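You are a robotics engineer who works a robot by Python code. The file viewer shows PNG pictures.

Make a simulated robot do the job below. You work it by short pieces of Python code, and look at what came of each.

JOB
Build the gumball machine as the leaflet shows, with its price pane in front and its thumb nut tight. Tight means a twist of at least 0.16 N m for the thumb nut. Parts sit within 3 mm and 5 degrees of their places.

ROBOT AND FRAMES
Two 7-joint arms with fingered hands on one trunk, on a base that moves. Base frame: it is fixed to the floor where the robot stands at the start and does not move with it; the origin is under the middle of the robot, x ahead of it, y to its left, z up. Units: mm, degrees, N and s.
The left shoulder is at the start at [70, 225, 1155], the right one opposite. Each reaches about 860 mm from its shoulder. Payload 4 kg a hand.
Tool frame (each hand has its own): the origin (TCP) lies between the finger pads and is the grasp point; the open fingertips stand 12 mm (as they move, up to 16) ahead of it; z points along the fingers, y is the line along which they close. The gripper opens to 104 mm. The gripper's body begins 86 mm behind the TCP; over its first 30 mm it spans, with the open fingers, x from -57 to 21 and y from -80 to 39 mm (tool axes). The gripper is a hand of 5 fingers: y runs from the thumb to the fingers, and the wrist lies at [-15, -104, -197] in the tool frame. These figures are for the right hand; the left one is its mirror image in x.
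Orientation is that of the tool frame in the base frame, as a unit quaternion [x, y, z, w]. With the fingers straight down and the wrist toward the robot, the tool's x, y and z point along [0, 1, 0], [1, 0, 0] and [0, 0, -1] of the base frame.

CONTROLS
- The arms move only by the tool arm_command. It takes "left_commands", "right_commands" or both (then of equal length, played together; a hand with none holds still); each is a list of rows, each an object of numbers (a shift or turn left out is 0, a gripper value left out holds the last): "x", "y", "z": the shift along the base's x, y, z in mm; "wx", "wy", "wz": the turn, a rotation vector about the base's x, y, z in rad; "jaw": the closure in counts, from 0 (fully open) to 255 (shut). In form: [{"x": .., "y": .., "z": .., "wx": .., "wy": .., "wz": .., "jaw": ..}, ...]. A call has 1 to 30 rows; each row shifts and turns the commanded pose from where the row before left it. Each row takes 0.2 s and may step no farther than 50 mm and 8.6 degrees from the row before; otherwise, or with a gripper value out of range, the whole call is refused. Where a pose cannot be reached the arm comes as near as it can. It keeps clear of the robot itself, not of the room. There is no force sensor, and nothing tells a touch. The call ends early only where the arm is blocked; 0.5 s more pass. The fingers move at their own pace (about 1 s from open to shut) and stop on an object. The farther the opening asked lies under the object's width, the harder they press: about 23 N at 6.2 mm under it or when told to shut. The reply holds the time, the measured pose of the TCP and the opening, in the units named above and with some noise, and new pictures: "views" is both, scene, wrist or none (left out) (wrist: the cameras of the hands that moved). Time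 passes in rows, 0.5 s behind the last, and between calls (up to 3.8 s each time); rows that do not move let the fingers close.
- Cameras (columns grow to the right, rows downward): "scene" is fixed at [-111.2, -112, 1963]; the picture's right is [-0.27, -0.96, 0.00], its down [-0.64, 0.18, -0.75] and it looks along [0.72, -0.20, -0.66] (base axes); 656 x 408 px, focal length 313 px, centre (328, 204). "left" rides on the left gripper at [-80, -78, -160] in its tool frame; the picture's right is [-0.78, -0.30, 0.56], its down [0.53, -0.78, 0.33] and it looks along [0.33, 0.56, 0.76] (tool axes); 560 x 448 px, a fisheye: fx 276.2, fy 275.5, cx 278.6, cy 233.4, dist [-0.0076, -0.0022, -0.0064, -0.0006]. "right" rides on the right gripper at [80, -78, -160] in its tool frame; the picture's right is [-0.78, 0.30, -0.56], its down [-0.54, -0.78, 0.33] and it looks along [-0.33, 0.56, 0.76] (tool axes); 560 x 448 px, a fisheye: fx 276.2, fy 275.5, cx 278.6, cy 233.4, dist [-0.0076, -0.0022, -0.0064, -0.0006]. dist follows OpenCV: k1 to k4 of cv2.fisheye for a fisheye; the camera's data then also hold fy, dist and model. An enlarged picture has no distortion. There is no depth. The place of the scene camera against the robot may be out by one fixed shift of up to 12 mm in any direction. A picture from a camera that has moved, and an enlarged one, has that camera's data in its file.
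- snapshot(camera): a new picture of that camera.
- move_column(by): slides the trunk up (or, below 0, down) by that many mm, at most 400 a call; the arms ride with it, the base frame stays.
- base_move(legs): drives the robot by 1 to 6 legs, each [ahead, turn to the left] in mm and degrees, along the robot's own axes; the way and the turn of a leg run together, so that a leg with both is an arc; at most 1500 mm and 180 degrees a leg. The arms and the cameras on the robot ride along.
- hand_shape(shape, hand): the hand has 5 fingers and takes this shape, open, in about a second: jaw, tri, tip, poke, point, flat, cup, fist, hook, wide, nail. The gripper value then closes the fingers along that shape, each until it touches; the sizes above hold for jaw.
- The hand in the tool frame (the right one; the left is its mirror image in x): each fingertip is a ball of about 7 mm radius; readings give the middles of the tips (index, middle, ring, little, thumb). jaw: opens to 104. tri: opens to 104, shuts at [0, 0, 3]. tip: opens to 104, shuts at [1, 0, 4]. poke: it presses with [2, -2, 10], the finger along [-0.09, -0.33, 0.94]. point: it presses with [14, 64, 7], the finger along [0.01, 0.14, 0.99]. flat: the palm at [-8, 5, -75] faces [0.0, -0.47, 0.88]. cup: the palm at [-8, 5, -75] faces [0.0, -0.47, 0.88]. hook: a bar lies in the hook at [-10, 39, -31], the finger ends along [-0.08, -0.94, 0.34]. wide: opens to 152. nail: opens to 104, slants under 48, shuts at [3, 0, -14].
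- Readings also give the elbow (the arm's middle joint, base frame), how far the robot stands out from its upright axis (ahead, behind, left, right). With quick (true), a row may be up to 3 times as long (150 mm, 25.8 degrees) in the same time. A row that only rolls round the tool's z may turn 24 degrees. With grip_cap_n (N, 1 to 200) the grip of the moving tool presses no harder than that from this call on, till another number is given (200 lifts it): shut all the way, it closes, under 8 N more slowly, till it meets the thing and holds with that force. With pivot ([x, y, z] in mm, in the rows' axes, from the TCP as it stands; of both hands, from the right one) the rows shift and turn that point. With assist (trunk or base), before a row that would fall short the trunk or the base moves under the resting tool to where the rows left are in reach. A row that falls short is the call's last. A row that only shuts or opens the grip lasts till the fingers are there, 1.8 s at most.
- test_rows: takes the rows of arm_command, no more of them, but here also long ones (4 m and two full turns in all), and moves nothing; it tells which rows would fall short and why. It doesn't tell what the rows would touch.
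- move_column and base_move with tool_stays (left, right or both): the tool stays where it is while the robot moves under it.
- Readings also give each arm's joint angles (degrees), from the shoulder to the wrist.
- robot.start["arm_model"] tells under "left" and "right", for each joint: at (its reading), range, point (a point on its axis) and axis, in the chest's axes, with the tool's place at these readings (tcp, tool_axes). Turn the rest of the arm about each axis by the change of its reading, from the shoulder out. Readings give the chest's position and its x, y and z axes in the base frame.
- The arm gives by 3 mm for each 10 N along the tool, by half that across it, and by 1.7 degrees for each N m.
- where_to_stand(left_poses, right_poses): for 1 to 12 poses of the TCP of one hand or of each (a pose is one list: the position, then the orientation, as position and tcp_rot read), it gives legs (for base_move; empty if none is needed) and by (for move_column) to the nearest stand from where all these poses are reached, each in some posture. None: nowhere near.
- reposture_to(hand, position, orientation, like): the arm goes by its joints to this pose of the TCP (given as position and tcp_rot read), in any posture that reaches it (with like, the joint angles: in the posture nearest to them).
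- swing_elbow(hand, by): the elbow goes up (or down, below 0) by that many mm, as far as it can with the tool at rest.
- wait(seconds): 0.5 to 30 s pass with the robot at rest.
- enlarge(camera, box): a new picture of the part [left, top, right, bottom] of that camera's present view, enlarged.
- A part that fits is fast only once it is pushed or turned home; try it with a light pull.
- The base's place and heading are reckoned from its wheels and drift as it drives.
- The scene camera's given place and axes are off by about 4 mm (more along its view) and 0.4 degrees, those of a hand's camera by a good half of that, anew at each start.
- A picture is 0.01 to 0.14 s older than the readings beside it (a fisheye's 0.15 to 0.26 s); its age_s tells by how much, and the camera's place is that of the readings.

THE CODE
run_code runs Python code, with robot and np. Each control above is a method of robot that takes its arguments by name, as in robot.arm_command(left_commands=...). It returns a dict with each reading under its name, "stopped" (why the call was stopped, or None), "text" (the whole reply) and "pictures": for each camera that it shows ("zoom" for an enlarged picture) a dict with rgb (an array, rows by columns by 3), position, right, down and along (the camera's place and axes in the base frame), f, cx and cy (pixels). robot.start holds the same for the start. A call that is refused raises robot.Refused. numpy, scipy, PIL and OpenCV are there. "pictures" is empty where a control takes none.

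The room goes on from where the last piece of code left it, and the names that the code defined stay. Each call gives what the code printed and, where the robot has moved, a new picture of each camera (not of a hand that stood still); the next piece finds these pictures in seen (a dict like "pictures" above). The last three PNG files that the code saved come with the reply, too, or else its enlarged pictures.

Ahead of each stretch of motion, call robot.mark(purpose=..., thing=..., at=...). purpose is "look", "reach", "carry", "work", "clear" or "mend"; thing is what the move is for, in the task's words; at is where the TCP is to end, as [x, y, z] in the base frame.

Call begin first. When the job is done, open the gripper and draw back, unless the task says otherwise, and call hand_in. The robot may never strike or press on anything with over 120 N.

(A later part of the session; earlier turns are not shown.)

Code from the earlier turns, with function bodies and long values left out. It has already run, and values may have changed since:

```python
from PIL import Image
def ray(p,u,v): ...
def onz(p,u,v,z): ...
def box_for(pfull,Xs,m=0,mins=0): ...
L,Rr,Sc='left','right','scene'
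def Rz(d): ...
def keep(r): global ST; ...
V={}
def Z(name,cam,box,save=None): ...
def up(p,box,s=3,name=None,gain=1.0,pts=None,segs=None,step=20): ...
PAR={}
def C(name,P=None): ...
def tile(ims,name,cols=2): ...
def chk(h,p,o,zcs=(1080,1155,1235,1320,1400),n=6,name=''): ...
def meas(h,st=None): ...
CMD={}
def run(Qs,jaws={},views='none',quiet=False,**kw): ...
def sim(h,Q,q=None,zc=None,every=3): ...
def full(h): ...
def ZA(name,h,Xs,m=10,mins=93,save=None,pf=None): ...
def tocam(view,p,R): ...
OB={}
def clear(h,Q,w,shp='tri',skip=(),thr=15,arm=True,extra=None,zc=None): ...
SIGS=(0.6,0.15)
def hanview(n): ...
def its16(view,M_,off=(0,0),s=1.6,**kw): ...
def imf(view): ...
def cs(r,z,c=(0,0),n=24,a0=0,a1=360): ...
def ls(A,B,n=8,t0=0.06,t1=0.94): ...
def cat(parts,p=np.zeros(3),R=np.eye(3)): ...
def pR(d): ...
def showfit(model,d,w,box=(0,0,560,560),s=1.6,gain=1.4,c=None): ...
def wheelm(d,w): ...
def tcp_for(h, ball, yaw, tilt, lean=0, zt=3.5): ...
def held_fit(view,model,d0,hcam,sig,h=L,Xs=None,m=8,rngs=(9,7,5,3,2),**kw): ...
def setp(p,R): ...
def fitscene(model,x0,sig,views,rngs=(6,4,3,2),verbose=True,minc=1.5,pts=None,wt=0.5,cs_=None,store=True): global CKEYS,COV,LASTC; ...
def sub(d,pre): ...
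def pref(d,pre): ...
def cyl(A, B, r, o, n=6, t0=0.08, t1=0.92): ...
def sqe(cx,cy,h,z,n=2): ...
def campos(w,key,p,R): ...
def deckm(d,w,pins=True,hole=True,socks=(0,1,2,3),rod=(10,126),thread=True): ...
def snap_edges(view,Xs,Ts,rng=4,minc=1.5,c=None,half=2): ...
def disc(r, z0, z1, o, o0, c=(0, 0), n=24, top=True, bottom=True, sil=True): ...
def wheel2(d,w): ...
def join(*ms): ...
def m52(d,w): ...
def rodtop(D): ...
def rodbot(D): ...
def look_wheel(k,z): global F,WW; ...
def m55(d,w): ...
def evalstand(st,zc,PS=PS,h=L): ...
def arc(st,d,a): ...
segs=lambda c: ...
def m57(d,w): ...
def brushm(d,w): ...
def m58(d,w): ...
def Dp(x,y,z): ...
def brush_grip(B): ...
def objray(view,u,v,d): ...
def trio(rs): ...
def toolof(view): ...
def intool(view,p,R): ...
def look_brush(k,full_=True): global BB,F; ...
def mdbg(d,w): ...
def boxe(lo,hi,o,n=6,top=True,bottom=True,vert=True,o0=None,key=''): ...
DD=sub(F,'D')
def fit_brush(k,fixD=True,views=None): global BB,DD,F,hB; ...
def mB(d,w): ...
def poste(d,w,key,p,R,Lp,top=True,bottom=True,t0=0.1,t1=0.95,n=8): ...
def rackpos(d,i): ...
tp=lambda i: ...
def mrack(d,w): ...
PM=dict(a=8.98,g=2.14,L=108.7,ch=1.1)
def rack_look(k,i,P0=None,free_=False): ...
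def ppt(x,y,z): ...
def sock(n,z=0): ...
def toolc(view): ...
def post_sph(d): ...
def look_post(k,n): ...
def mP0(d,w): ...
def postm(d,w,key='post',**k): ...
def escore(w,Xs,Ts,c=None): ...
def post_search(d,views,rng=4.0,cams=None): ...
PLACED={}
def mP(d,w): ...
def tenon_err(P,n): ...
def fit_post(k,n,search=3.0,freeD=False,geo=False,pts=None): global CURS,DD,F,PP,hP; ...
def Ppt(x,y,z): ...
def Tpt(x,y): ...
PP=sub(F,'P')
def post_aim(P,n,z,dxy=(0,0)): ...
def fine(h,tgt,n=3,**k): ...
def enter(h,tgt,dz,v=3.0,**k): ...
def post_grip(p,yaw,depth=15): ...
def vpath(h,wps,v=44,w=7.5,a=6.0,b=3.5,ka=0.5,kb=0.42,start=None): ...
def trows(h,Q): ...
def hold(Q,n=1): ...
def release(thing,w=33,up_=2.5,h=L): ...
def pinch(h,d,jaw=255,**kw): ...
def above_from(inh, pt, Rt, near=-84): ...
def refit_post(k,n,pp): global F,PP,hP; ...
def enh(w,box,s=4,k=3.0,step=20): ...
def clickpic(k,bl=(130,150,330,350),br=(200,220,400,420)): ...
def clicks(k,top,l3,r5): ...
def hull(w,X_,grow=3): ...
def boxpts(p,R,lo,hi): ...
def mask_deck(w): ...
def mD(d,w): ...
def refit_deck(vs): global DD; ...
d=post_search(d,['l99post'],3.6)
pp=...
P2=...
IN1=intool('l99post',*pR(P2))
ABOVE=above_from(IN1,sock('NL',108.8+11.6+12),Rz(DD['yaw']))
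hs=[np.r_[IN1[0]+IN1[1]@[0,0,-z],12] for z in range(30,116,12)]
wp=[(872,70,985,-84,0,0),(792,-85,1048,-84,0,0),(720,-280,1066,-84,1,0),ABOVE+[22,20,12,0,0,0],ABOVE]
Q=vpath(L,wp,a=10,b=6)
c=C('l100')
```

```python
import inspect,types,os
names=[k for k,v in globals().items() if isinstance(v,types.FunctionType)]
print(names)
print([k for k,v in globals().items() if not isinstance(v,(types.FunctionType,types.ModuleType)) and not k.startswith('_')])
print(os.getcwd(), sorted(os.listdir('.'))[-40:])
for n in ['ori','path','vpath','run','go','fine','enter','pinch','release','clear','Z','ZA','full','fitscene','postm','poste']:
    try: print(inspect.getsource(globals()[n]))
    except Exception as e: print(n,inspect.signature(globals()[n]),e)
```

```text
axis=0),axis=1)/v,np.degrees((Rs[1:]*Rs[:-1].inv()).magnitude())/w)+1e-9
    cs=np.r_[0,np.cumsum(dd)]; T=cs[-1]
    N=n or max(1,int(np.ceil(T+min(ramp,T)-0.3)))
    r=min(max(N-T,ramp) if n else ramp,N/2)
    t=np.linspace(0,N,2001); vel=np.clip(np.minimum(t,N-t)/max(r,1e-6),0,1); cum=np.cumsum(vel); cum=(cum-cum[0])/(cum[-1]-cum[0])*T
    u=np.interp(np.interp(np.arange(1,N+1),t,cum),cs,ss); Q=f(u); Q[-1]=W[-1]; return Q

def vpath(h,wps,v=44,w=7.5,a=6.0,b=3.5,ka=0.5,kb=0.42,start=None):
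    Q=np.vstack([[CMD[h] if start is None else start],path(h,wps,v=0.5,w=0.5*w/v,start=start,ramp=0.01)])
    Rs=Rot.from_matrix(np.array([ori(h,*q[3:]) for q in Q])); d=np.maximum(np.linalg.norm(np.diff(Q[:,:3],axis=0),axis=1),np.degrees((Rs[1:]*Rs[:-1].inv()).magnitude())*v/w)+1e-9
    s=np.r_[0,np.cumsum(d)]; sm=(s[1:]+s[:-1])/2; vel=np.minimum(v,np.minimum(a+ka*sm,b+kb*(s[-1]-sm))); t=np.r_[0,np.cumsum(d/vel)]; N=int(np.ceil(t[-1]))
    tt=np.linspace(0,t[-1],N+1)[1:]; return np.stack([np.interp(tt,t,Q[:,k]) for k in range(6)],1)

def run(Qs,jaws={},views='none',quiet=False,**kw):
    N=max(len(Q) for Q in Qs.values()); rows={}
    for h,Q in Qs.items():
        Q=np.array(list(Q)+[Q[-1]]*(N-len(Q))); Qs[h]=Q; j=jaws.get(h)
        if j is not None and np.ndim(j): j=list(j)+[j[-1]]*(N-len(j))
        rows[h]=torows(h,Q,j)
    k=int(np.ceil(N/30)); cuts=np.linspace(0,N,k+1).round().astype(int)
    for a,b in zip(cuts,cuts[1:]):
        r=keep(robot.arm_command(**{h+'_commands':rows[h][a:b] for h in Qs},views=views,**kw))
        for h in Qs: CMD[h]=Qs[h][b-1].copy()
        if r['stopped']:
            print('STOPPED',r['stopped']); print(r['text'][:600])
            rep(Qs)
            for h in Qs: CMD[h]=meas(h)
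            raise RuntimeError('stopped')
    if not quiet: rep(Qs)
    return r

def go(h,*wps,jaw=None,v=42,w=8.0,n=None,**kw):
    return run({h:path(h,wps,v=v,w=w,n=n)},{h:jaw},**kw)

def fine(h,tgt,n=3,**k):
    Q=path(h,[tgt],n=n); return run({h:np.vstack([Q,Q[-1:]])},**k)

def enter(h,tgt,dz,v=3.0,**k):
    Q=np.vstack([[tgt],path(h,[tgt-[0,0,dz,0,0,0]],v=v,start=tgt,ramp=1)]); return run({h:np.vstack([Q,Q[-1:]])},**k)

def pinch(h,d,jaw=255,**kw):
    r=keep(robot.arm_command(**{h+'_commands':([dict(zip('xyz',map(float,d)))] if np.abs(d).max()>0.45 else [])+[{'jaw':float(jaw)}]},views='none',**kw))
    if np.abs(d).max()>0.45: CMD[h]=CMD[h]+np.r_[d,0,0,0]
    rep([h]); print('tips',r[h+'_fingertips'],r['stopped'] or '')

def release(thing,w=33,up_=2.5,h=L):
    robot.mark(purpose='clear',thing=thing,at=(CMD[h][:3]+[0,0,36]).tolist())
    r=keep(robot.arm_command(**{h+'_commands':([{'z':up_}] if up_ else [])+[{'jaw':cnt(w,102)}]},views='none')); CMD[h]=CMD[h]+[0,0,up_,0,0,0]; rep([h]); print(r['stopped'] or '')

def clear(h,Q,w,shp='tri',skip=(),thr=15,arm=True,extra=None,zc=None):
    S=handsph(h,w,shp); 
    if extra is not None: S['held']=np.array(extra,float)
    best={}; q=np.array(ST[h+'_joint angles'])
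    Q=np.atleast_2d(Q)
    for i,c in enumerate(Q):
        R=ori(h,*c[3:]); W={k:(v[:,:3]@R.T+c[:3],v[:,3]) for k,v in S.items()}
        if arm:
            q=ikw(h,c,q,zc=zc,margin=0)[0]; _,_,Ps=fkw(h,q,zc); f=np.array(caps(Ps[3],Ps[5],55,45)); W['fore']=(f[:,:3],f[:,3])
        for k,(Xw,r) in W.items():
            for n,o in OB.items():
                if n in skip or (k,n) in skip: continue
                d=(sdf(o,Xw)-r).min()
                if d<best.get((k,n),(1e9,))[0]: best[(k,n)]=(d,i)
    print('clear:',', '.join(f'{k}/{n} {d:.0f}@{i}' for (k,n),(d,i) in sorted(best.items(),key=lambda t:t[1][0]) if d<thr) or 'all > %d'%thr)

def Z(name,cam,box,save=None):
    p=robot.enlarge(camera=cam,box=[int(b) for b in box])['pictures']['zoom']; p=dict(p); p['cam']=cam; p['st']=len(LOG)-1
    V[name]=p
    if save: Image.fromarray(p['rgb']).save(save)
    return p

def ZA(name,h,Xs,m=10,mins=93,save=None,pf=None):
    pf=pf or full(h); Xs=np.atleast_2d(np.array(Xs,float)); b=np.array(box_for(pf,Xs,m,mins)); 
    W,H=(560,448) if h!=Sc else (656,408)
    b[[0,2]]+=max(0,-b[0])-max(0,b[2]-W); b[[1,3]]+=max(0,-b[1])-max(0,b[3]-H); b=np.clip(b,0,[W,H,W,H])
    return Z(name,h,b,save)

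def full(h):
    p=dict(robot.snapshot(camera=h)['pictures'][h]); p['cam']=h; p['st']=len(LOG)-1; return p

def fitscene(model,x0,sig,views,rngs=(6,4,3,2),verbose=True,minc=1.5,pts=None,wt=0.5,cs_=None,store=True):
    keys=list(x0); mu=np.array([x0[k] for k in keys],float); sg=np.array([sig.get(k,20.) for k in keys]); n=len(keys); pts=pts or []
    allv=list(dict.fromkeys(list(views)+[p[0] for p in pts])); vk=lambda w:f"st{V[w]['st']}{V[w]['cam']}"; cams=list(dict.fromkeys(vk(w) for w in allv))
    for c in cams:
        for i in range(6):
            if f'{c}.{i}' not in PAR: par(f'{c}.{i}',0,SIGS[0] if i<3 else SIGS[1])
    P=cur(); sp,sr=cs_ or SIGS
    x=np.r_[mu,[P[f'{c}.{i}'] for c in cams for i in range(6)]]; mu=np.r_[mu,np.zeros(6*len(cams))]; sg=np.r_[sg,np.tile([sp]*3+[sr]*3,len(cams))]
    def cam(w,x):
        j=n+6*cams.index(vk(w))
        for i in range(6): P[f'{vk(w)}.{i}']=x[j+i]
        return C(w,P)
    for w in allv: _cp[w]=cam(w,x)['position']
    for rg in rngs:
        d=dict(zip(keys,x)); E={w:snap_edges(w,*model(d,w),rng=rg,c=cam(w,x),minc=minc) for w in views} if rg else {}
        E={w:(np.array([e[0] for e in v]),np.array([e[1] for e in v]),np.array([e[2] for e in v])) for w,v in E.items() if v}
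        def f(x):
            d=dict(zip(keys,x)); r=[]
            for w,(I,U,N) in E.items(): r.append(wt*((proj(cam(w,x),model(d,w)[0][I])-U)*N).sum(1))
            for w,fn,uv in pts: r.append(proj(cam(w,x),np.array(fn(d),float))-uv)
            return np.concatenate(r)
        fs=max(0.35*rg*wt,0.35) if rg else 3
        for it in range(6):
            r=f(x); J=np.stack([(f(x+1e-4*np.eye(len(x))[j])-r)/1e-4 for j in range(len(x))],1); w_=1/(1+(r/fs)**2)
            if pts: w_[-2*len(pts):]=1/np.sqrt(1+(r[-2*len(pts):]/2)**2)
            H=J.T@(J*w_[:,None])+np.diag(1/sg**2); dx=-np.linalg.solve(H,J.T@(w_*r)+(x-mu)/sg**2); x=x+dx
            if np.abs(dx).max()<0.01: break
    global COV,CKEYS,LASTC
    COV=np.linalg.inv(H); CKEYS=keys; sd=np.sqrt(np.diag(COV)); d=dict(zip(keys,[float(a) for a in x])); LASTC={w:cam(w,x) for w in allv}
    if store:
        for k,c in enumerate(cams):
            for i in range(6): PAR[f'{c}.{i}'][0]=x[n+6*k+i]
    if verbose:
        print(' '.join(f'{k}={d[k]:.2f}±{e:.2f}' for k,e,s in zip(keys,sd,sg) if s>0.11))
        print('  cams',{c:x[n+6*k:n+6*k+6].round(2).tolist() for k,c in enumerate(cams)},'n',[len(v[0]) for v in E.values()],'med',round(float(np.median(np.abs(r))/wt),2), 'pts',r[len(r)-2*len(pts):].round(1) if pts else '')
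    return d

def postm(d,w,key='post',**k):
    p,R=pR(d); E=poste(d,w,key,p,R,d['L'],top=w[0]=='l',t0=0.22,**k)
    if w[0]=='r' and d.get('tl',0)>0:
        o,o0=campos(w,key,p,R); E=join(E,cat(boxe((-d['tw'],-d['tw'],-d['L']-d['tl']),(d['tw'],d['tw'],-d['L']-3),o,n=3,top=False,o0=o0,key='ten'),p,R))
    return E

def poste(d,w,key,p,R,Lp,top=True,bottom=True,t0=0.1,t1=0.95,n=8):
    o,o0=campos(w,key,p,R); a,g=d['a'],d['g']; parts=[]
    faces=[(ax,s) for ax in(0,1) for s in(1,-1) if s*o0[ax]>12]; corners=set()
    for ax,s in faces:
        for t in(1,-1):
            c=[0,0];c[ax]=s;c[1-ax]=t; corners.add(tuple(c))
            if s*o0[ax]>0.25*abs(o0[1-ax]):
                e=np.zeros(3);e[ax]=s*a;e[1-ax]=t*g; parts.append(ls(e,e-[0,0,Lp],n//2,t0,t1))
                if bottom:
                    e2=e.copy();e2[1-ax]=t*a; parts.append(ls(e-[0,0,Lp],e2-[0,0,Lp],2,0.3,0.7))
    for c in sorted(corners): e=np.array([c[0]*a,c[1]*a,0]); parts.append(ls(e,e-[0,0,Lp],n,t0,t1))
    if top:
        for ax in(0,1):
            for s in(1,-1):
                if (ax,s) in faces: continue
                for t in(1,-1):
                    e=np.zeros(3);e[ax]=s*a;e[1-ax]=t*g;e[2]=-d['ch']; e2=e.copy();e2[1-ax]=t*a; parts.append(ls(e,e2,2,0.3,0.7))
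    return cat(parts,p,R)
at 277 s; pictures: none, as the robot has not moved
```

```python
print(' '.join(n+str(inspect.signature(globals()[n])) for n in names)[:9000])
print(sorted(V.keys())[-60:])
pl=full(L); pr=full(Rr); V['l101']=pl; V['r101']=pr
Image.fromarray(np.hstack([pl['rgb'],pr['rgb']])).resize((1680,672),Image.LANCZOS).save('a.png')
Z('l101p',L,box_for(pl,np.array([[707,-393,790],[737,-277,790]]),25,93),'b.png')
```

```text
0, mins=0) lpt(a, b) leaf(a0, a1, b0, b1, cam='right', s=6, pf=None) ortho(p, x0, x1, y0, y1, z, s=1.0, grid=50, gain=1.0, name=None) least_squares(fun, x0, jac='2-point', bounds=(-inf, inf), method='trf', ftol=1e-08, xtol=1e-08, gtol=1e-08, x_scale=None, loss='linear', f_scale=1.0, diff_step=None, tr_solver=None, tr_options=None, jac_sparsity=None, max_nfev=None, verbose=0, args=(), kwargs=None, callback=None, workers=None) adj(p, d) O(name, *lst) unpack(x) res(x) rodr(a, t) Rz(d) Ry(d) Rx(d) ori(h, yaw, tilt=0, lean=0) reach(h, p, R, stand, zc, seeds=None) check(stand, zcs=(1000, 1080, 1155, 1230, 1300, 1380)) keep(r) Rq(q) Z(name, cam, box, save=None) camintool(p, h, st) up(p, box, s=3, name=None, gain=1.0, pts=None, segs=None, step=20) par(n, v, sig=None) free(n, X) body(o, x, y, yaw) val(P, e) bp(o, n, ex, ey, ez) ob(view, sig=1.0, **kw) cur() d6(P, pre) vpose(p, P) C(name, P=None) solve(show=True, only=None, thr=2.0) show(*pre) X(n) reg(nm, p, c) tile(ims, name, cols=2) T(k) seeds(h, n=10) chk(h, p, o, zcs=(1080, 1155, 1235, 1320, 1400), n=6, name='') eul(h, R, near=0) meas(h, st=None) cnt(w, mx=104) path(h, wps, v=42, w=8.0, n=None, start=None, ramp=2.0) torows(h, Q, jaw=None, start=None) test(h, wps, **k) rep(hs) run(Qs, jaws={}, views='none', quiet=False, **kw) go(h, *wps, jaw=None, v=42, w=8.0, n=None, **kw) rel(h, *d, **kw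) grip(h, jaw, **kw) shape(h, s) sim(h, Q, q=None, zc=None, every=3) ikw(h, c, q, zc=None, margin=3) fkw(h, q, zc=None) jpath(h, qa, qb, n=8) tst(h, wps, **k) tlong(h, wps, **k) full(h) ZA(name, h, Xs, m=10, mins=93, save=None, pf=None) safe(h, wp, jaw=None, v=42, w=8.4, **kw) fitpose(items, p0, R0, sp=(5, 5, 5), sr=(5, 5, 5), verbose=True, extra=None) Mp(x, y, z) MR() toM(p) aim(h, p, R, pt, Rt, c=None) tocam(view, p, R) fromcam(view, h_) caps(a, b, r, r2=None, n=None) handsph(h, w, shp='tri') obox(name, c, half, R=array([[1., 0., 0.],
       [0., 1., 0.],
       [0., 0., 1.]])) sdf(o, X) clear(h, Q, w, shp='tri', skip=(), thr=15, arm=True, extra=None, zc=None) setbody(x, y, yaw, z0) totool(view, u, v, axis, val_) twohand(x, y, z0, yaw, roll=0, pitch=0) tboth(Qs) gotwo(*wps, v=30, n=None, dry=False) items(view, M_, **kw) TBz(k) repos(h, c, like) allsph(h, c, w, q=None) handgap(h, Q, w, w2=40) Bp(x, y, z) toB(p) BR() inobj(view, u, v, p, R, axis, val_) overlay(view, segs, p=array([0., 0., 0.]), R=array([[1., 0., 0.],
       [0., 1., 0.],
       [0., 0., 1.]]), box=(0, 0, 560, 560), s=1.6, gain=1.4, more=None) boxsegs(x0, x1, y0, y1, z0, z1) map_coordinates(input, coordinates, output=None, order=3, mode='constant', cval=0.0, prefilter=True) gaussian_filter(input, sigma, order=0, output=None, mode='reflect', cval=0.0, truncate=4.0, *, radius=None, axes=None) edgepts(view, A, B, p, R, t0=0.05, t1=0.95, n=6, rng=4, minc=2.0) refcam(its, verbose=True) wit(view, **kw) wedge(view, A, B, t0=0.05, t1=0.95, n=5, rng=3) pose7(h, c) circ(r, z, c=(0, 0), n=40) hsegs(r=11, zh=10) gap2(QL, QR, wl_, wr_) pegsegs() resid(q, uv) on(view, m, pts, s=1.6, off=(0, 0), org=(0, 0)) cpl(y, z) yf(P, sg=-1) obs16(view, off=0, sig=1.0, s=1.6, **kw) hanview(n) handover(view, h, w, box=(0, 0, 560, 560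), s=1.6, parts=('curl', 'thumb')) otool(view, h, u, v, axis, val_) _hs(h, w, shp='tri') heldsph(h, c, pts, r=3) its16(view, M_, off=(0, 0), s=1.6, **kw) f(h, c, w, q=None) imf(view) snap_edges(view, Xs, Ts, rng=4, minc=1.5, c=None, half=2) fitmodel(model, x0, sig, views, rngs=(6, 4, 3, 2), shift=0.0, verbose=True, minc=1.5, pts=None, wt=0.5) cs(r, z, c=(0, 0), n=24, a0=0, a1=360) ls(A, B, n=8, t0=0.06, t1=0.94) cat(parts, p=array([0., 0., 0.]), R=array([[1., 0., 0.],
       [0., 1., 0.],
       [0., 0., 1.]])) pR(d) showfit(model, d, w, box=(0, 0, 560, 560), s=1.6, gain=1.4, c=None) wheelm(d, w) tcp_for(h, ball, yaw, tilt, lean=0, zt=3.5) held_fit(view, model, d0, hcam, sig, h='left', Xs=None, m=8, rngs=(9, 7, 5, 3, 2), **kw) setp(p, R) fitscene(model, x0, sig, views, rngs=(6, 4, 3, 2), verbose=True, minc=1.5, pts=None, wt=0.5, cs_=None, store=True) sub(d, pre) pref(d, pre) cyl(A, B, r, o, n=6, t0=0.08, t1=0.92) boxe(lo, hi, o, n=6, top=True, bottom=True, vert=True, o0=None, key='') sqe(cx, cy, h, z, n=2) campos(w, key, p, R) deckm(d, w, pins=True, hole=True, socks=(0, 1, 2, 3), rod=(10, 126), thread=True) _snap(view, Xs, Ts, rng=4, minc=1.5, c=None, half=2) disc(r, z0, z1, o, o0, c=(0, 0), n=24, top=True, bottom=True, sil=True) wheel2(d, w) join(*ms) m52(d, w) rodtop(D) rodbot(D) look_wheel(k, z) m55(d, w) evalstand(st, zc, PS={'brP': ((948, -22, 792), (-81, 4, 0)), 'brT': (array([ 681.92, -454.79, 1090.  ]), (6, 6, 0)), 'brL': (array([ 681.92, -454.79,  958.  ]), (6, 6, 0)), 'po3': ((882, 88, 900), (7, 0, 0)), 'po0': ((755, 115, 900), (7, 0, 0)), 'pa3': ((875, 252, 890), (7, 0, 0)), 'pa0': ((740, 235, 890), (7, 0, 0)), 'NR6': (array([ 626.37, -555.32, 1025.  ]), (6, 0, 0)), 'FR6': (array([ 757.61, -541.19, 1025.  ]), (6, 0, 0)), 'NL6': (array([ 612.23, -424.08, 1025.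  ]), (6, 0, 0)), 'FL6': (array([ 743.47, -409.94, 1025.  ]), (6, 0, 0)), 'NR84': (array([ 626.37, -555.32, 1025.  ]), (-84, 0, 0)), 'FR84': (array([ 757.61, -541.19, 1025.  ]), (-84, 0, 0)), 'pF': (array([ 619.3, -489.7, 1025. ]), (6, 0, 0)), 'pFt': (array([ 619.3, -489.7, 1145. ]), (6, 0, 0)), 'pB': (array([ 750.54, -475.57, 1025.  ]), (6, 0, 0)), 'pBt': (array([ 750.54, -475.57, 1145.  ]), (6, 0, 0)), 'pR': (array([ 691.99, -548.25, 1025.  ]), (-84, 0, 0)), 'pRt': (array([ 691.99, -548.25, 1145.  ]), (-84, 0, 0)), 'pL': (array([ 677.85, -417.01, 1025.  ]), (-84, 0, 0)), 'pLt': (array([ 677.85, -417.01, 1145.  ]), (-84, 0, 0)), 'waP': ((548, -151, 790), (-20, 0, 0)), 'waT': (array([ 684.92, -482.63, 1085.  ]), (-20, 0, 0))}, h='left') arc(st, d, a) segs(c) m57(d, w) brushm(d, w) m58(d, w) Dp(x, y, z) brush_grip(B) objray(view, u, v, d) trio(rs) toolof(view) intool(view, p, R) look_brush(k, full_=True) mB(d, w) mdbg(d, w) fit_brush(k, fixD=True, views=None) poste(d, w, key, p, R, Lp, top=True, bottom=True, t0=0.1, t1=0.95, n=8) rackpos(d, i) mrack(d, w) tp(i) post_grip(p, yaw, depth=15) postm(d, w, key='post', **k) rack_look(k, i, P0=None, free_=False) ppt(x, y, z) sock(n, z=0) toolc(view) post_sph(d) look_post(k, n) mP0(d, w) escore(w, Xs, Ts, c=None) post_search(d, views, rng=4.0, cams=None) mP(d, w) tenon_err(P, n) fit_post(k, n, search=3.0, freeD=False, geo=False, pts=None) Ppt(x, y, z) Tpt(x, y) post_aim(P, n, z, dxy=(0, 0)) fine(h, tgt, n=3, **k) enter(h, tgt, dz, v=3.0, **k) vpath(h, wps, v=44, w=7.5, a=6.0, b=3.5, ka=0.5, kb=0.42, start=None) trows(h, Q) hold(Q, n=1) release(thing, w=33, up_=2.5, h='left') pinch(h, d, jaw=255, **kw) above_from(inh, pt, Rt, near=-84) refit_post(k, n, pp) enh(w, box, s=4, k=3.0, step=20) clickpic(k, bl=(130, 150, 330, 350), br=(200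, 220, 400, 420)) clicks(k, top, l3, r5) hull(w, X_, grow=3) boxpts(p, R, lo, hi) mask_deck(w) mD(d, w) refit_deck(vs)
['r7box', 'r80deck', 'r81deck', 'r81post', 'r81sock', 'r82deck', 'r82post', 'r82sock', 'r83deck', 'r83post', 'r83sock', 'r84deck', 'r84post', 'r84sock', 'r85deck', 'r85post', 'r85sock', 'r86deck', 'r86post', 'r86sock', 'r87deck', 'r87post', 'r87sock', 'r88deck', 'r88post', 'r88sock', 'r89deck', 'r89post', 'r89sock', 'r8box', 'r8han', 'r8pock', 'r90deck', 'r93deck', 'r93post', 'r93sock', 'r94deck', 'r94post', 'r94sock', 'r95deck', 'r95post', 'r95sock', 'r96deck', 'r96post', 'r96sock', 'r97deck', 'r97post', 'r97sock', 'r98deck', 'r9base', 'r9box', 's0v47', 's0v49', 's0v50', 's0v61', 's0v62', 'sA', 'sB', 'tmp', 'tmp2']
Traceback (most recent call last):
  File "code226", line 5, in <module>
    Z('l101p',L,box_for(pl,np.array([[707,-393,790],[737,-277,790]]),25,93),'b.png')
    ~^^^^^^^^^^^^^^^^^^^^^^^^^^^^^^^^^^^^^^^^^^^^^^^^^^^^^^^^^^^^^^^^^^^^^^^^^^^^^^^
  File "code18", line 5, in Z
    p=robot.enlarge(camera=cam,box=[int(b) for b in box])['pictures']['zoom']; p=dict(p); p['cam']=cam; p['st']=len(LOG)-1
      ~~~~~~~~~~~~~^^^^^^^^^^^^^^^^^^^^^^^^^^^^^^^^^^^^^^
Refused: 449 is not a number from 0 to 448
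at 277 s; pictures: a.png
```

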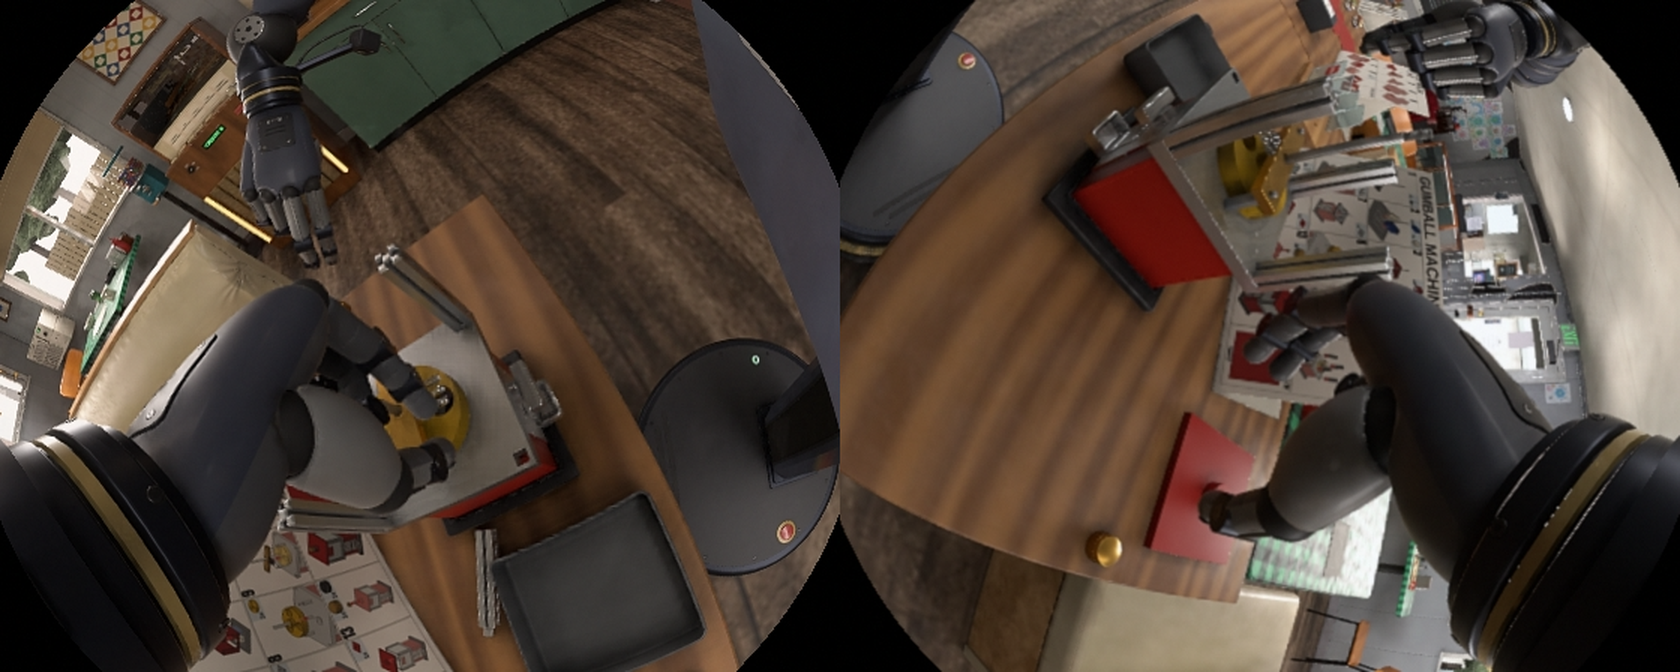

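```python
ZA('l101p',L,[[707,-393,790],[737,-277,790]],m=14,save='a.png')
Z('l101t',L,(270,290,490,448),'b.png')
```

```text
at 277 s; pictures: a.png, b.png
```

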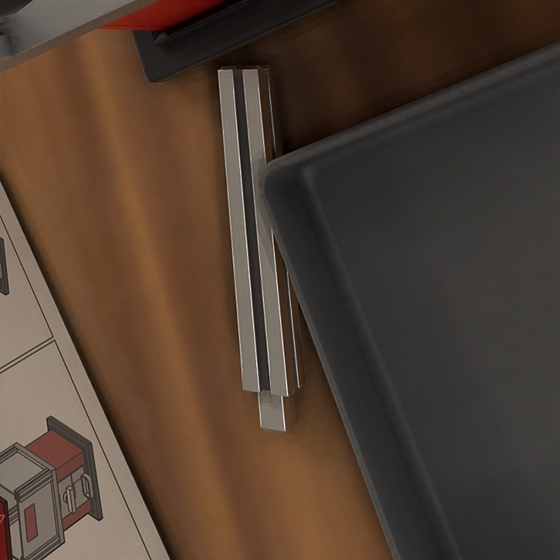

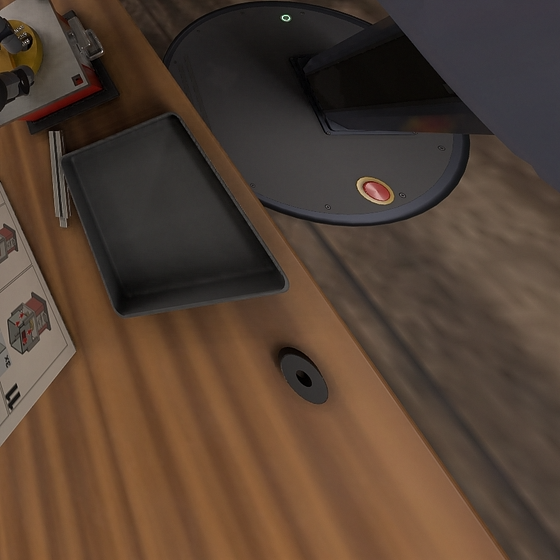

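```python
print(PM,DD)
for k,o in OB.items(): print(k,o[0].round(0),o[1].round(0),np.degrees(np.arctan2(o[2][1,0],o[2][0,0])).round(1),o[2][:,2].round(2))
pf=full(L); V['tmp']=pf
ZA('l101deck',L,np.array([Dp(sx*75,sy*75,0) for sx in(1,-1) for sy in(1,-1)]),m=4,pf=pf)
x0=pref(DD,'D'); 
PLACED
F=fitscene(mP,x0,{k_:0.02 for k_ in x0},['l101deck'],rngs=(7,4,3,2))
c=C('l101p'); zt=780.6+17.9
for nm,(u,v,z) in dict(topL=(218,69,zt),topR=(258,69,zt),shL=(243,390,zt),shR=(288,396,zt),tenL=(261,428,789.6+4.9),tenR=(285,431,789.6+4.9),lowR=(303,387,780.6),basec=(149,81,780.6+0),).items(): print(nm,onz(c,u,v,z).round(1))
print(c['position'])
tile([showfit(mP,F,'l101deck',s=1.4),up(V['l101p'],(150,40,400,460),2.0,gain=1.6,step=20)],'a.png')
```

```text
{'a': 8.96, 'g': 2.18, 'L': 108.8, 'ch': 1.1, 'tw': 4.92, 'tl': 11.6} {'x': 684.8861256769123, 'y': -483.7609273451952, 'z': 920.567614392442, 'rx': -0.04468819356203863, 'ry': -0.030638904839070762, 'yaw': 4.989211050671241, 'h': 74.77904586686346, 't': 13.552763409111025, 'rh': 13.393782240867317, 'eh': 29.022819956253322, 'q': 65.89518528028876, 's': 5.340860847888273, 'py': 51.92510423862924, 'pr': 4.83083878159419, 'pr2': 2.444719659947451, 'tx': 0.15108824878579763, 'ty': -0.6849901029310426, 'tz': 153.99999647314414, 'bx': -0.05310489729872963, 'by': -0.5592060203910316, 'rr': 3.9284024529554755, 'rt': 3.689881017200713}
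table [ 780. -200.  760.] [300. 600.  21.] 7.0 [0. 0. 1.]
rod [ 685. -483.  935.] [  4.   4. 139.] 0.0 [0. 0. 1.]
base [ 685. -483.  790.] [78. 78. 10.] 6.2 [0. 0. 1.]
leaflet [ 894. -318.  917.] [212. 160.   5.] -70.0 [ 0.78  0.28 -0.56]
tray [ 620. -272.  795.] [92. 82. 15.] 7.0 [0. 0. 1.]
chute [ 655. -486.  822.] [19. 16. 26.] 6.2 [0. 0. 1.]
box [ 694. -521.  813.] [35. 14. 18.] 6.1 [0. 0. 1.]
bodyL [ 678. -423.  852.] [62.  2. 54.] 6.1 [0. 0. 1.]
bodyR [ 691. -543.  852.] [62.  2. 54.] 6.1 [0. 0. 1.]
bodyB [ 745. -476.  852.] [ 2. 62. 54.] 6.1 [0. 0. 1.]
bodyFL [ 620. -443.  852.] [ 2. 16. 54.] 6.1 [0. 0. 1.]
bodyFR [ 630. -536.  852.] [ 2. 16. 54.] 6.1 [0. 0. 1.]
panes [815. 235. 840.] [70. 65. 60.] 7.0 [0. 0. 1.]
rackb [815. 185. 790.] [ 75. 135.  10.] 7.0 [0. 0. 1.]
wheel [ 685. -483.  928.] [31. 31.  8.] 6.1 [0. 0. 1.]
brush [ 684. -483.  954.] [12. 59.  4.] 5.7 [0. 0. 1.]
plates [ 625. -489.  857.] [ 6. 37. 48.] 6.2 [0. 0. 1.]
cup [ 605. -491.  816.] [15. 22.  8.] 6.2 [0. 0. 1.]
peg [ 615. -490.  876.] [5. 4. 4.] 6.2 [0. 0. 1.]
handle [ 608. -490.  876.] [12. 23. 11.] 6.1 [0. 0. 1.]
deck [ 685. -483.  913.] [75. 75.  7.] 6.1 [0. 0. 1.]
pinL [ 679. -431.  940.] [ 5.  5. 21.] 6.1 [0. 0. 1.]
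pinR [ 690. -534.  940.] [ 5.  5. 21.] 6.1 [0. 0. 1.]
washer [ 548. -151.  786.] [12. 12.  5.] 0.0 [0. 0. 1.]
springs [ 659. -485.  952.] [14. 11.  3.] 5.7 [0. 0. 1.]
pFR [ 757. -543.  975.] [ 9.  9. 54.] 5.6 [0. 0. 1.]
pNR [ 627. -556.  975.] [ 9.  9. 54.] 6.6 [0. 0. 1.]
pFL [ 745. -412.  975.] [ 9.  9. 54.] 5.0 [0. 0. 1.]

  cams {'st122left': [-0.07, 0.16, -0.09, 0.04, 0.03, -0.01]} n [39] med 0.24 pts 
topL [ 715.9 -394.6  798.5]
topR [ 698.5 -390.3  798.5]
shL [ 740.2 -288.9  798.5]
shR [ 722.8 -285.3  798.5]
tenL [ 738.7 -276.6  794.5]
tenR [ 729.4 -274.8  794.5]
lowR [ 724.3 -284.1  780.6]
basec [ 759.  -399.6  780.6]
[ 528.4  -357.87 1206.83]
at 277 s; pictures: a.png
```

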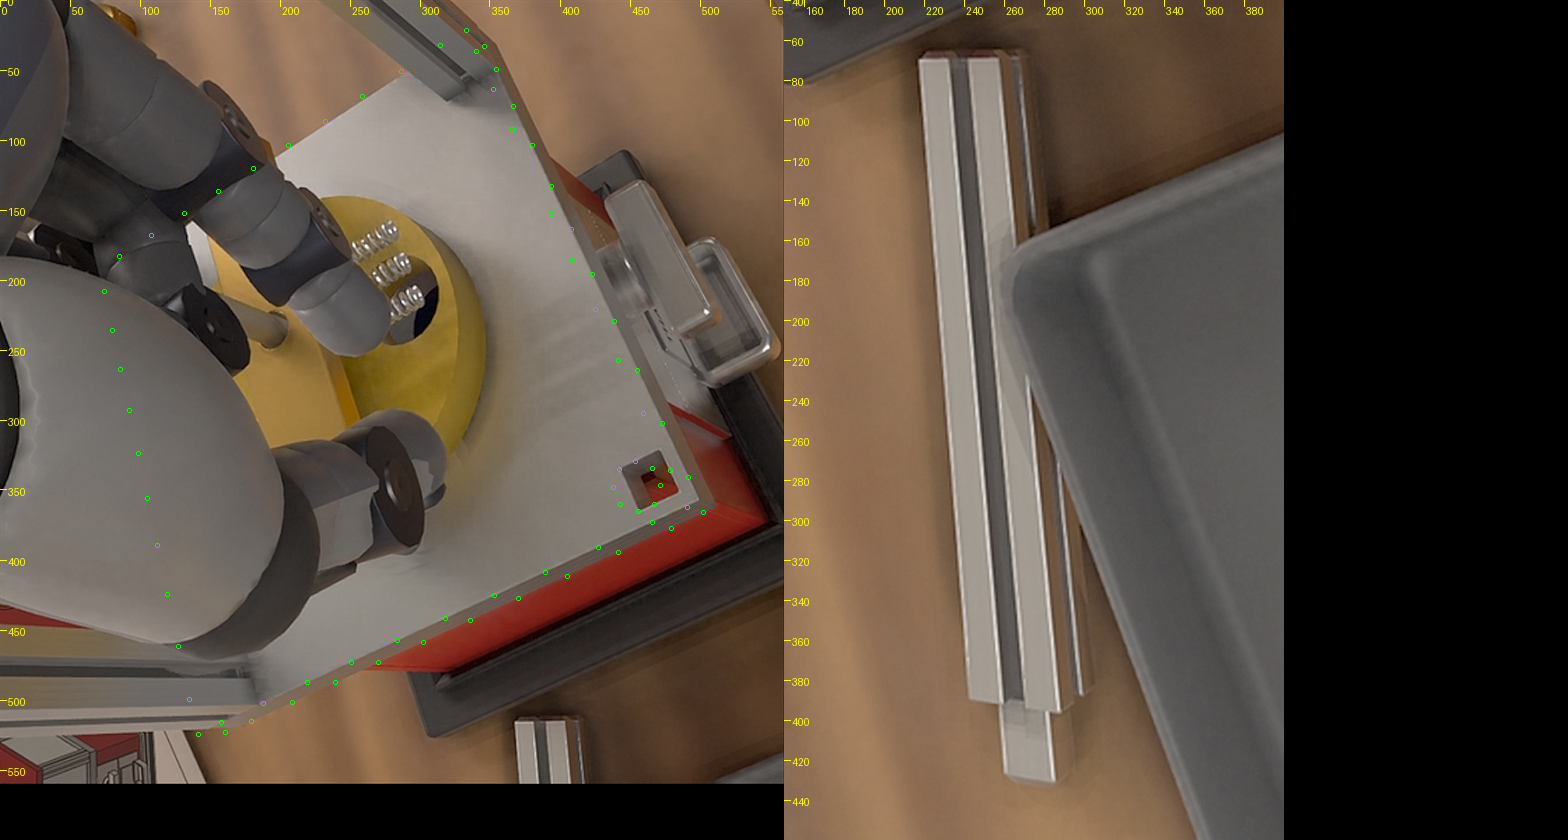

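```python
Z('r101deck',Rr,(150,50,320,220))
a=V['r98deck']['rgb'].astype(float); b=V['r101deck']['rgb'].astype(float)
print(V['r98deck']['position'],V['r101deck']['position'],V['r98deck']['along'],V['r101deck']['along'])
d=np.clip(128+2*(b-a),0,255).astype(np.uint8)
Image.fromarray(np.hstack([a.astype(np.uint8),b.astype(np.uint8),d])).save('a.png')
for i in range(6): PAR[f"st{V['l101deck']['st']}left.{i}"][0]=0
F=fitscene(mP,x0,{k_:0.02 for k_ in x0},['l101deck','r101deck'],rngs=(12,9,7,4,3,2),cs_=(2,0.5))
tile([showfit(mP,F,'l101deck',s=1.4),showfit(mP,F,'r101deck',s=1.4)],'b.png')
print(SIGS, ST[L+'_joint angles'], meas(L), CMD[L])
```

```text
[ 571.6 -780.1 1083.8] [ 571.5 -780.7 1083.6] [ 0.66  0.57 -0.49] [ 0.66  0.57 -0.49]

  cams {'st122left': [-1.12, 0.59, -1.16, 0.15, 0.38, -0.26], 'st122right': [0.06, 0.08, -0.21, -0.02, 0.01, 0.08]} n [56, 65] med 0.16 pts 
(0.6, 0.15) [94.8, 39.8, -92.4, 142.9, 71.4, -56.6, 39.5] [ 615.3  -425.9  1043.4   -83.58    1.25   -0.3 ] [ 613.97 -425.47 1044.41  -83.47    1.06   -0.64]
at 277 s; pictures: a.png, b.png
```

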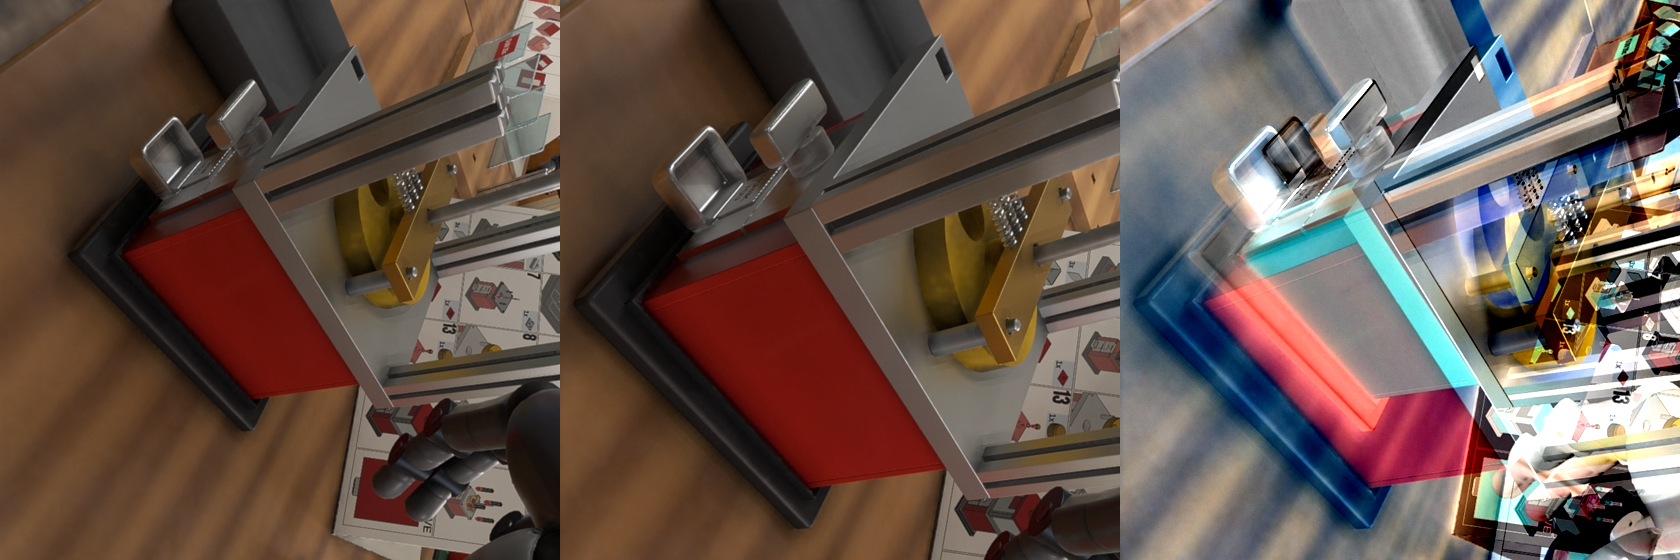

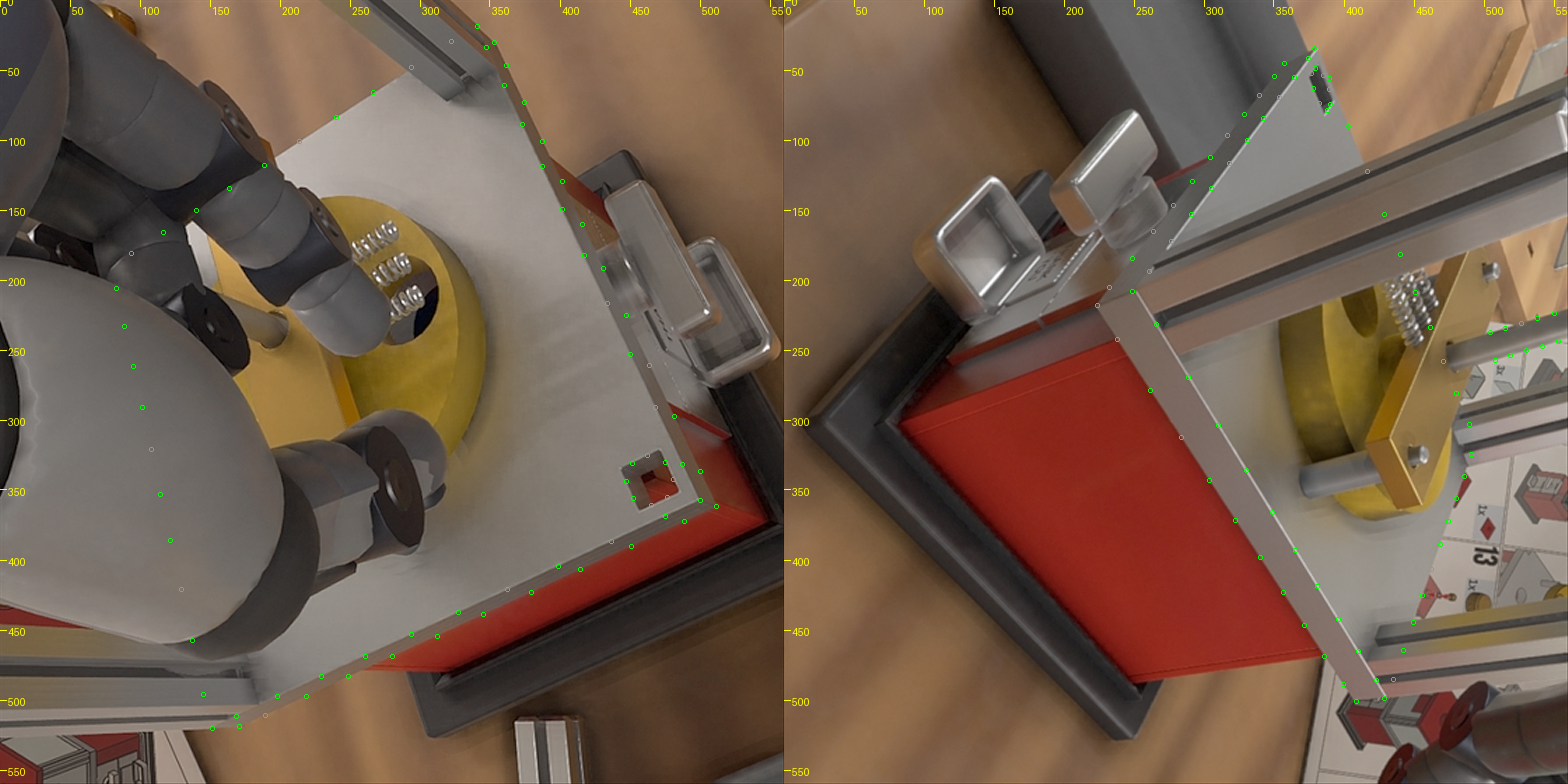

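```python
c=C('l101p'); zt=780.6+17.9
pts=dict(topL=(218,69,zt),topR=(258,69,zt),shL=(243,389,zt),shR=(288,396,zt),tenL=(261,428,789.6+4.9),tenR=(285,431,789.6+4.9),lowR=(303,387,780.6),basec=(149,81,780.6+0))
W={nm:onz(c,u,v,z) for nm,(u,v,z) in pts.items()}
for k,v in W.items(): print(k,v.round(1))
top=(W['topL']+W['topR'])/2; sh=(W['shL']+W['shR'])/2; print(top,sh,np.linalg.norm(sh-top),np.degrees(np.arctan2(*(sh-top)[1::-1])))
for z in(805,810,815,820,825):print('tray corner',z,onz(c,260,188,z).round(1),onz(c,390,558,z).round(1),onz(c,558,45,z).round(1))
for u,v in[(0,182),(53,338),(168,558)]: print('leaflet edge',onz(c,u,v,783).round(1))
print([k for k in V if 'tray' in k or 'drop' in k])
print([(k,V[k]['position']) for k in V if k.startswith('l') and np.linalg.norm(np.array(V[k]['position'])[:2]-[620,-270])<260 and V[k]['rgb'].shape[0]==448][:40])
```

```text
topL [ 721.  -394.   798.5]
topR [ 703.4 -389.7  798.5]
shL [ 745.4 -287.9  798.5]
shR [ 728.  -283.9  798.5]
tenL [ 744.1 -275.2  794.5]
tenR [ 734.7 -273.4  794.5]
lowR [ 729.6 -282.7  780.6]
basec [ 764.6 -399.   780.6]
[ 712.2  -391.82  798.5 ] [ 736.71 -285.9   798.5 ] 108.72576043683148 76.9691079405643
tray corner 805 [ 713.8 -349.   805. ] [ 703.7 -240.3  805. ] [ 588.1 -369.6  805. ]
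tray corner 810 [ 711.5 -349.1  810. ] [ 701.5 -241.7  810. ] [ 587.4 -369.5  810. ]
tray corner 815 [ 709.2 -349.2  815. ] [ 699.4 -243.2  815. ] [ 586.6 -369.3  815. ]
tray corner 820 [ 706.9 -349.4  820. ] [ 697.2 -244.6  820. ] [ 585.9 -369.2  820. ]
tray corner 825 [ 704.6 -349.5  825. ] [ 695.  -246.1  825. ] [ 585.2 -369.   825. ]
leaflet edge [ 855.3 -375.8  783. ]
leaflet edge [ 839.4 -312.4  783. ]
leaflet edge [ 802.7 -238.3  783. ]
['l100drop', 'l100tray']
[('l100', array([ 529.3, -358.5, 1205.7])), ('l101', array([ 529.3, -358.5, 1205.7]))]
at 277 s; pictures: none, as the robot has not moved
```

```python
print([j['range'] for j in robot.start['arm_model']['left']['joints']] if 'joints' in robot.start['arm_model']['left'] else robot.start['arm_model']['left'])
FT=np.r_[top[:2],789.6]; FU=np.r_[(sh-top)[:2]/np.linalg.norm((sh-top)[:2]),0]
g=FT+20*FU
for t in(0,10,15,20): chk(L,tuple(g.round(0)),(-13,t,0),zcs=(1080,1155,1235,1320,1400))
s=sock('NL',89)
for o in[(5,90,0),(5,75,0),(5,100,0),(95,90,0),(95,75,0)]:
    chk(L,tuple(s.round(0)),o,zcs=(1080,1155,1235,1320,1400),n=10)
```

```text
{'at': [70.71, 37.07, -45.91, 127.58, 55.68, -115.17, 65.24], 'range': [[-66.0, 170.0], [-23.0, 147.0], [-147.0, 147.0], [2.0, 144.0], [-164.0, 164.0], [-115.0, 115.0], [-172.0, 172.0]], 'point': [[69.8, 155.1, 0.1], [69.8, 225.1, 0.1], [144.4, 284.7, -26.0], [331.1, 412.5, -76.6], [355.5, 333.6, -18.2], [365.3, 160.3, 101.5], [398.4, 160.3, 57.6]], 'axis': [[0.0, -1.0, 0.0], [0.3302, 0.0, 0.9439], [-0.7531, -0.6028, 0.2635], [0.1586, -0.5551, -0.8165], [-0.0467, 0.8218, -0.5678], [-0.7251, -0.4189, -0.5466], [-0.602, 0.0001, 0.7985]], 'slides': [False, False, False, False, False, False, False], 'tcp': [469.8, 145.3, -95.7], 'tool_axes': [[0.0, 1.0, -0.0001], [1.0, 0.0, 0.0002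], [0.0002, -0.0001, -1.0]]}
 l (np.float64(717.0), np.float64(-372.0), np.float64(790.0)) (-13, 0, 0)  ok   ok   ok   ok   ok   [ 31.  36. -79. 121.   1. -84.  81.]
 l (np.float64(717.0), np.float64(-372.0), np.float64(790.0)) (-13, 10, 0)  ok   ok   ok   ok   ok   [ 25.  41. -72. 122.   1. -71.  82.]
 l (np.float64(717.0), np.float64(-372.0), np.float64(790.0)) (-13, 15, 0)  ok   ok   ok   ok   ok   [ 21.  43. -68. 122.   2. -65.  83.]
 l (np.float64(717.0), np.float64(-372.0), np.float64(790.0)) (-13, 20, 0)    3  ok   ok   ok   ok   [ 17.  45. -64. 122.   3. -58.  83.]
 l (np.float64(613.0), np.float64(-424.0), np.float64(1009.0)) (5, 90, 0)  118   60  ok   ok   ok   [-41.  21. -26. 140.  25.  -5.  63.]
 l (np.float64(613.0), np.float64(-424.0), np.float64(1009.0)) (5, 75, 0)  162  105   39  ok   ok   [-39.  24. -28. 134. -13. -11.  93.]
 l (np.float64(613.0), np.float64(-424.0), np.float64(1009.0)) (5, 100, 0)   88   31  ok   ok   ok   [-36.  27. -32. 133.  35.  10.  61.]
 l (np.float64(613.0), np.float64(-424.0), np.float64(1009.0)) (95, 90, 0)   20  ok   ok   ok   ok   [ -17.  -16.  -65.   98. -119. -112.  164.]
 l (np.float64(613.0), np.float64(-424.0), np.float64(1009.0)) (95, 75, 0)   55   23  ok   ok   ok   [ -19.  -20.  -65.  104. -113. -112.  152.]
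at 277 s; pictures: none, as the robot has not moved
```

```python
Z('r101tray',Rr,(175,0,285,110))
tile([up(V['l101t'],(40,90,320,340),3,gain=1.8,step=20),up(V['r101tray'],(0,0,560,560),1.4,gain=2.0,step=40)],'a.png')
```

```text
at 277 s; pictures: a.png
```

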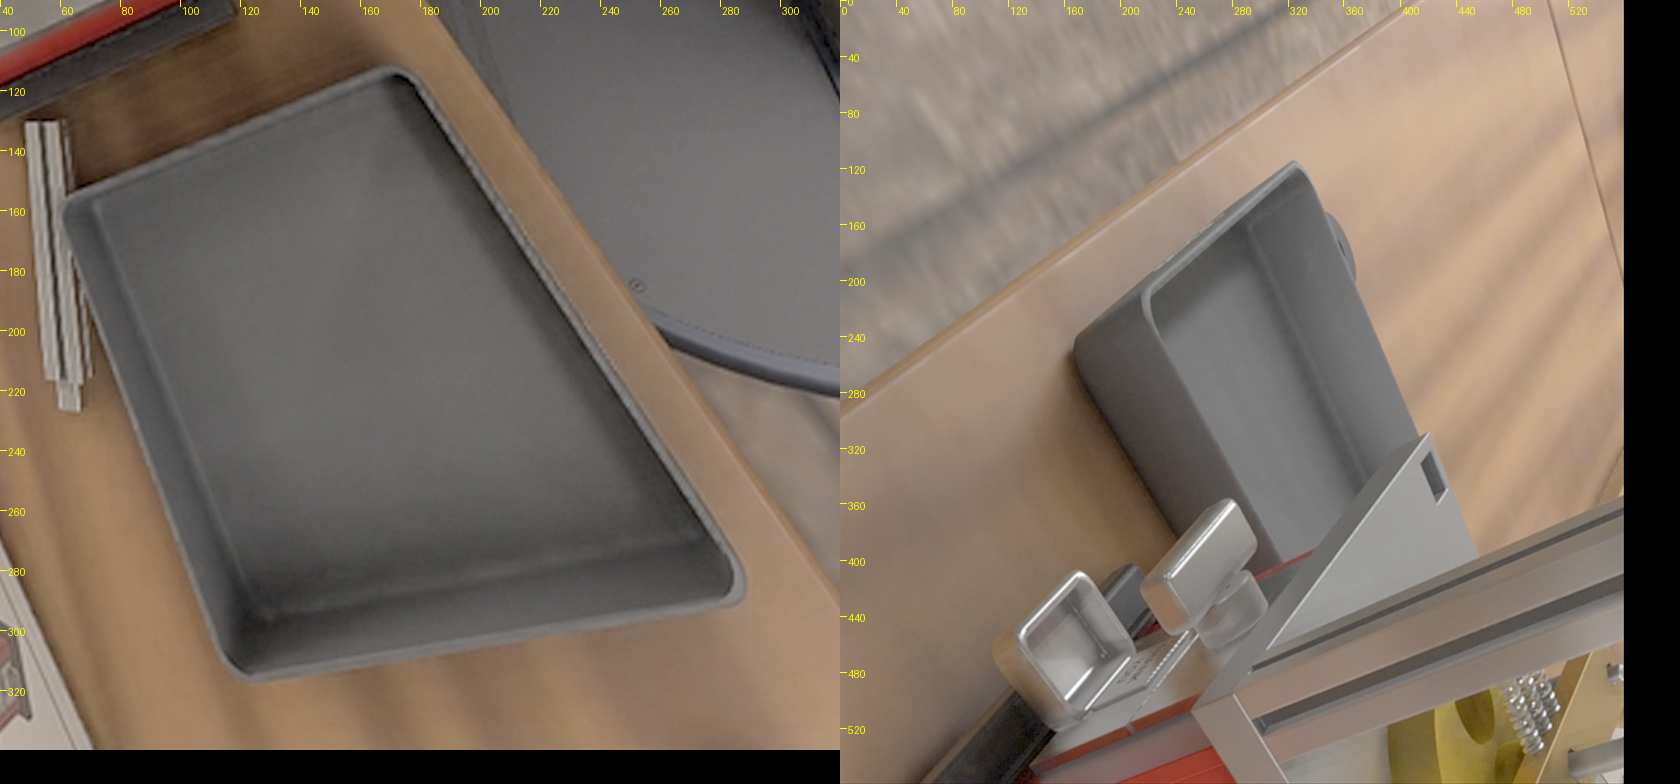

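```python
cl,cr=C('l101t'),C('r101tray')
def tri2(c1,u1,c2,u2):
    o1,d1=ray(c1,*u1);o2,d2=ray(c2,*u2); t=np.linalg.lstsq(np.stack([d1,-d2],1),o2-o1,rcond=None)[0]; a=o1+t[0]*d1;b=o2+t[1]*d2; return ((a+b)/2).round(1),round(np.linalg.norm(a-b),1)
print(tri2(cl,(173,112),cr,(216,207)),tri2(cl,(288,287),cr,(325,115)))
def traym(d,w):
    p=np.array([d['x'],d['y'],d['z']]); R=Rz(d['yaw']); a,b=d['a'],d['b']
    if w[0]=='l': return cat([ls((a,-b,0),(a,b,0),8,.12,.88),ls((-a,-b,0),(-a,b,0),8,.12,.88),ls((-a,-b,0),(a,-b,0),8,.12,.88),ls((-a,b,0),(a,b,0),8,.12,.88)],p,R)
    return cat([ls((-a,-b,0),(-a,b,0),8,.12,.88),ls((-a,b,0),(a,b,0),8,.3,.6),ls((-a,-b,780.6-d['z']),(a,-b,780.6-d['z']),8,.1,.5)],p,R)
for z in(815,820,825,830):
    P4=[onz(cl,*uv,z) for uv in[(59,156),(175,108),(294,291),(117,319)]]; print(z,np.round(P4).tolist())
```

```text
(array([ 541.5, -372.8,  823.3]), np.float64(4.2)) (array([ 524.3, -218.8,  817.8]), np.float64(3.6))
815 [[708.0, -358.0, 815.0], [540.0, -376.0, 815.0], [523.0, -215.0, 815.0], [693.0, -196.0, 815.0]]
820 [[706.0, -358.0, 820.0], [540.0, -376.0, 820.0], [523.0, -217.0, 820.0], [691.0, -198.0, 820.0]]
825 [[703.0, -357.0, 825.0], [540.0, -376.0, 825.0], [524.0, -219.0, 825.0], [688.0, -200.0, 825.0]]
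830 [[701.0, -357.0, 830.0], [539.0, -376.0, 830.0], [524.0, -220.0, 830.0], [686.0, -202.0, 830.0]]
at 277 s; pictures: none, as the robot has not moved
```

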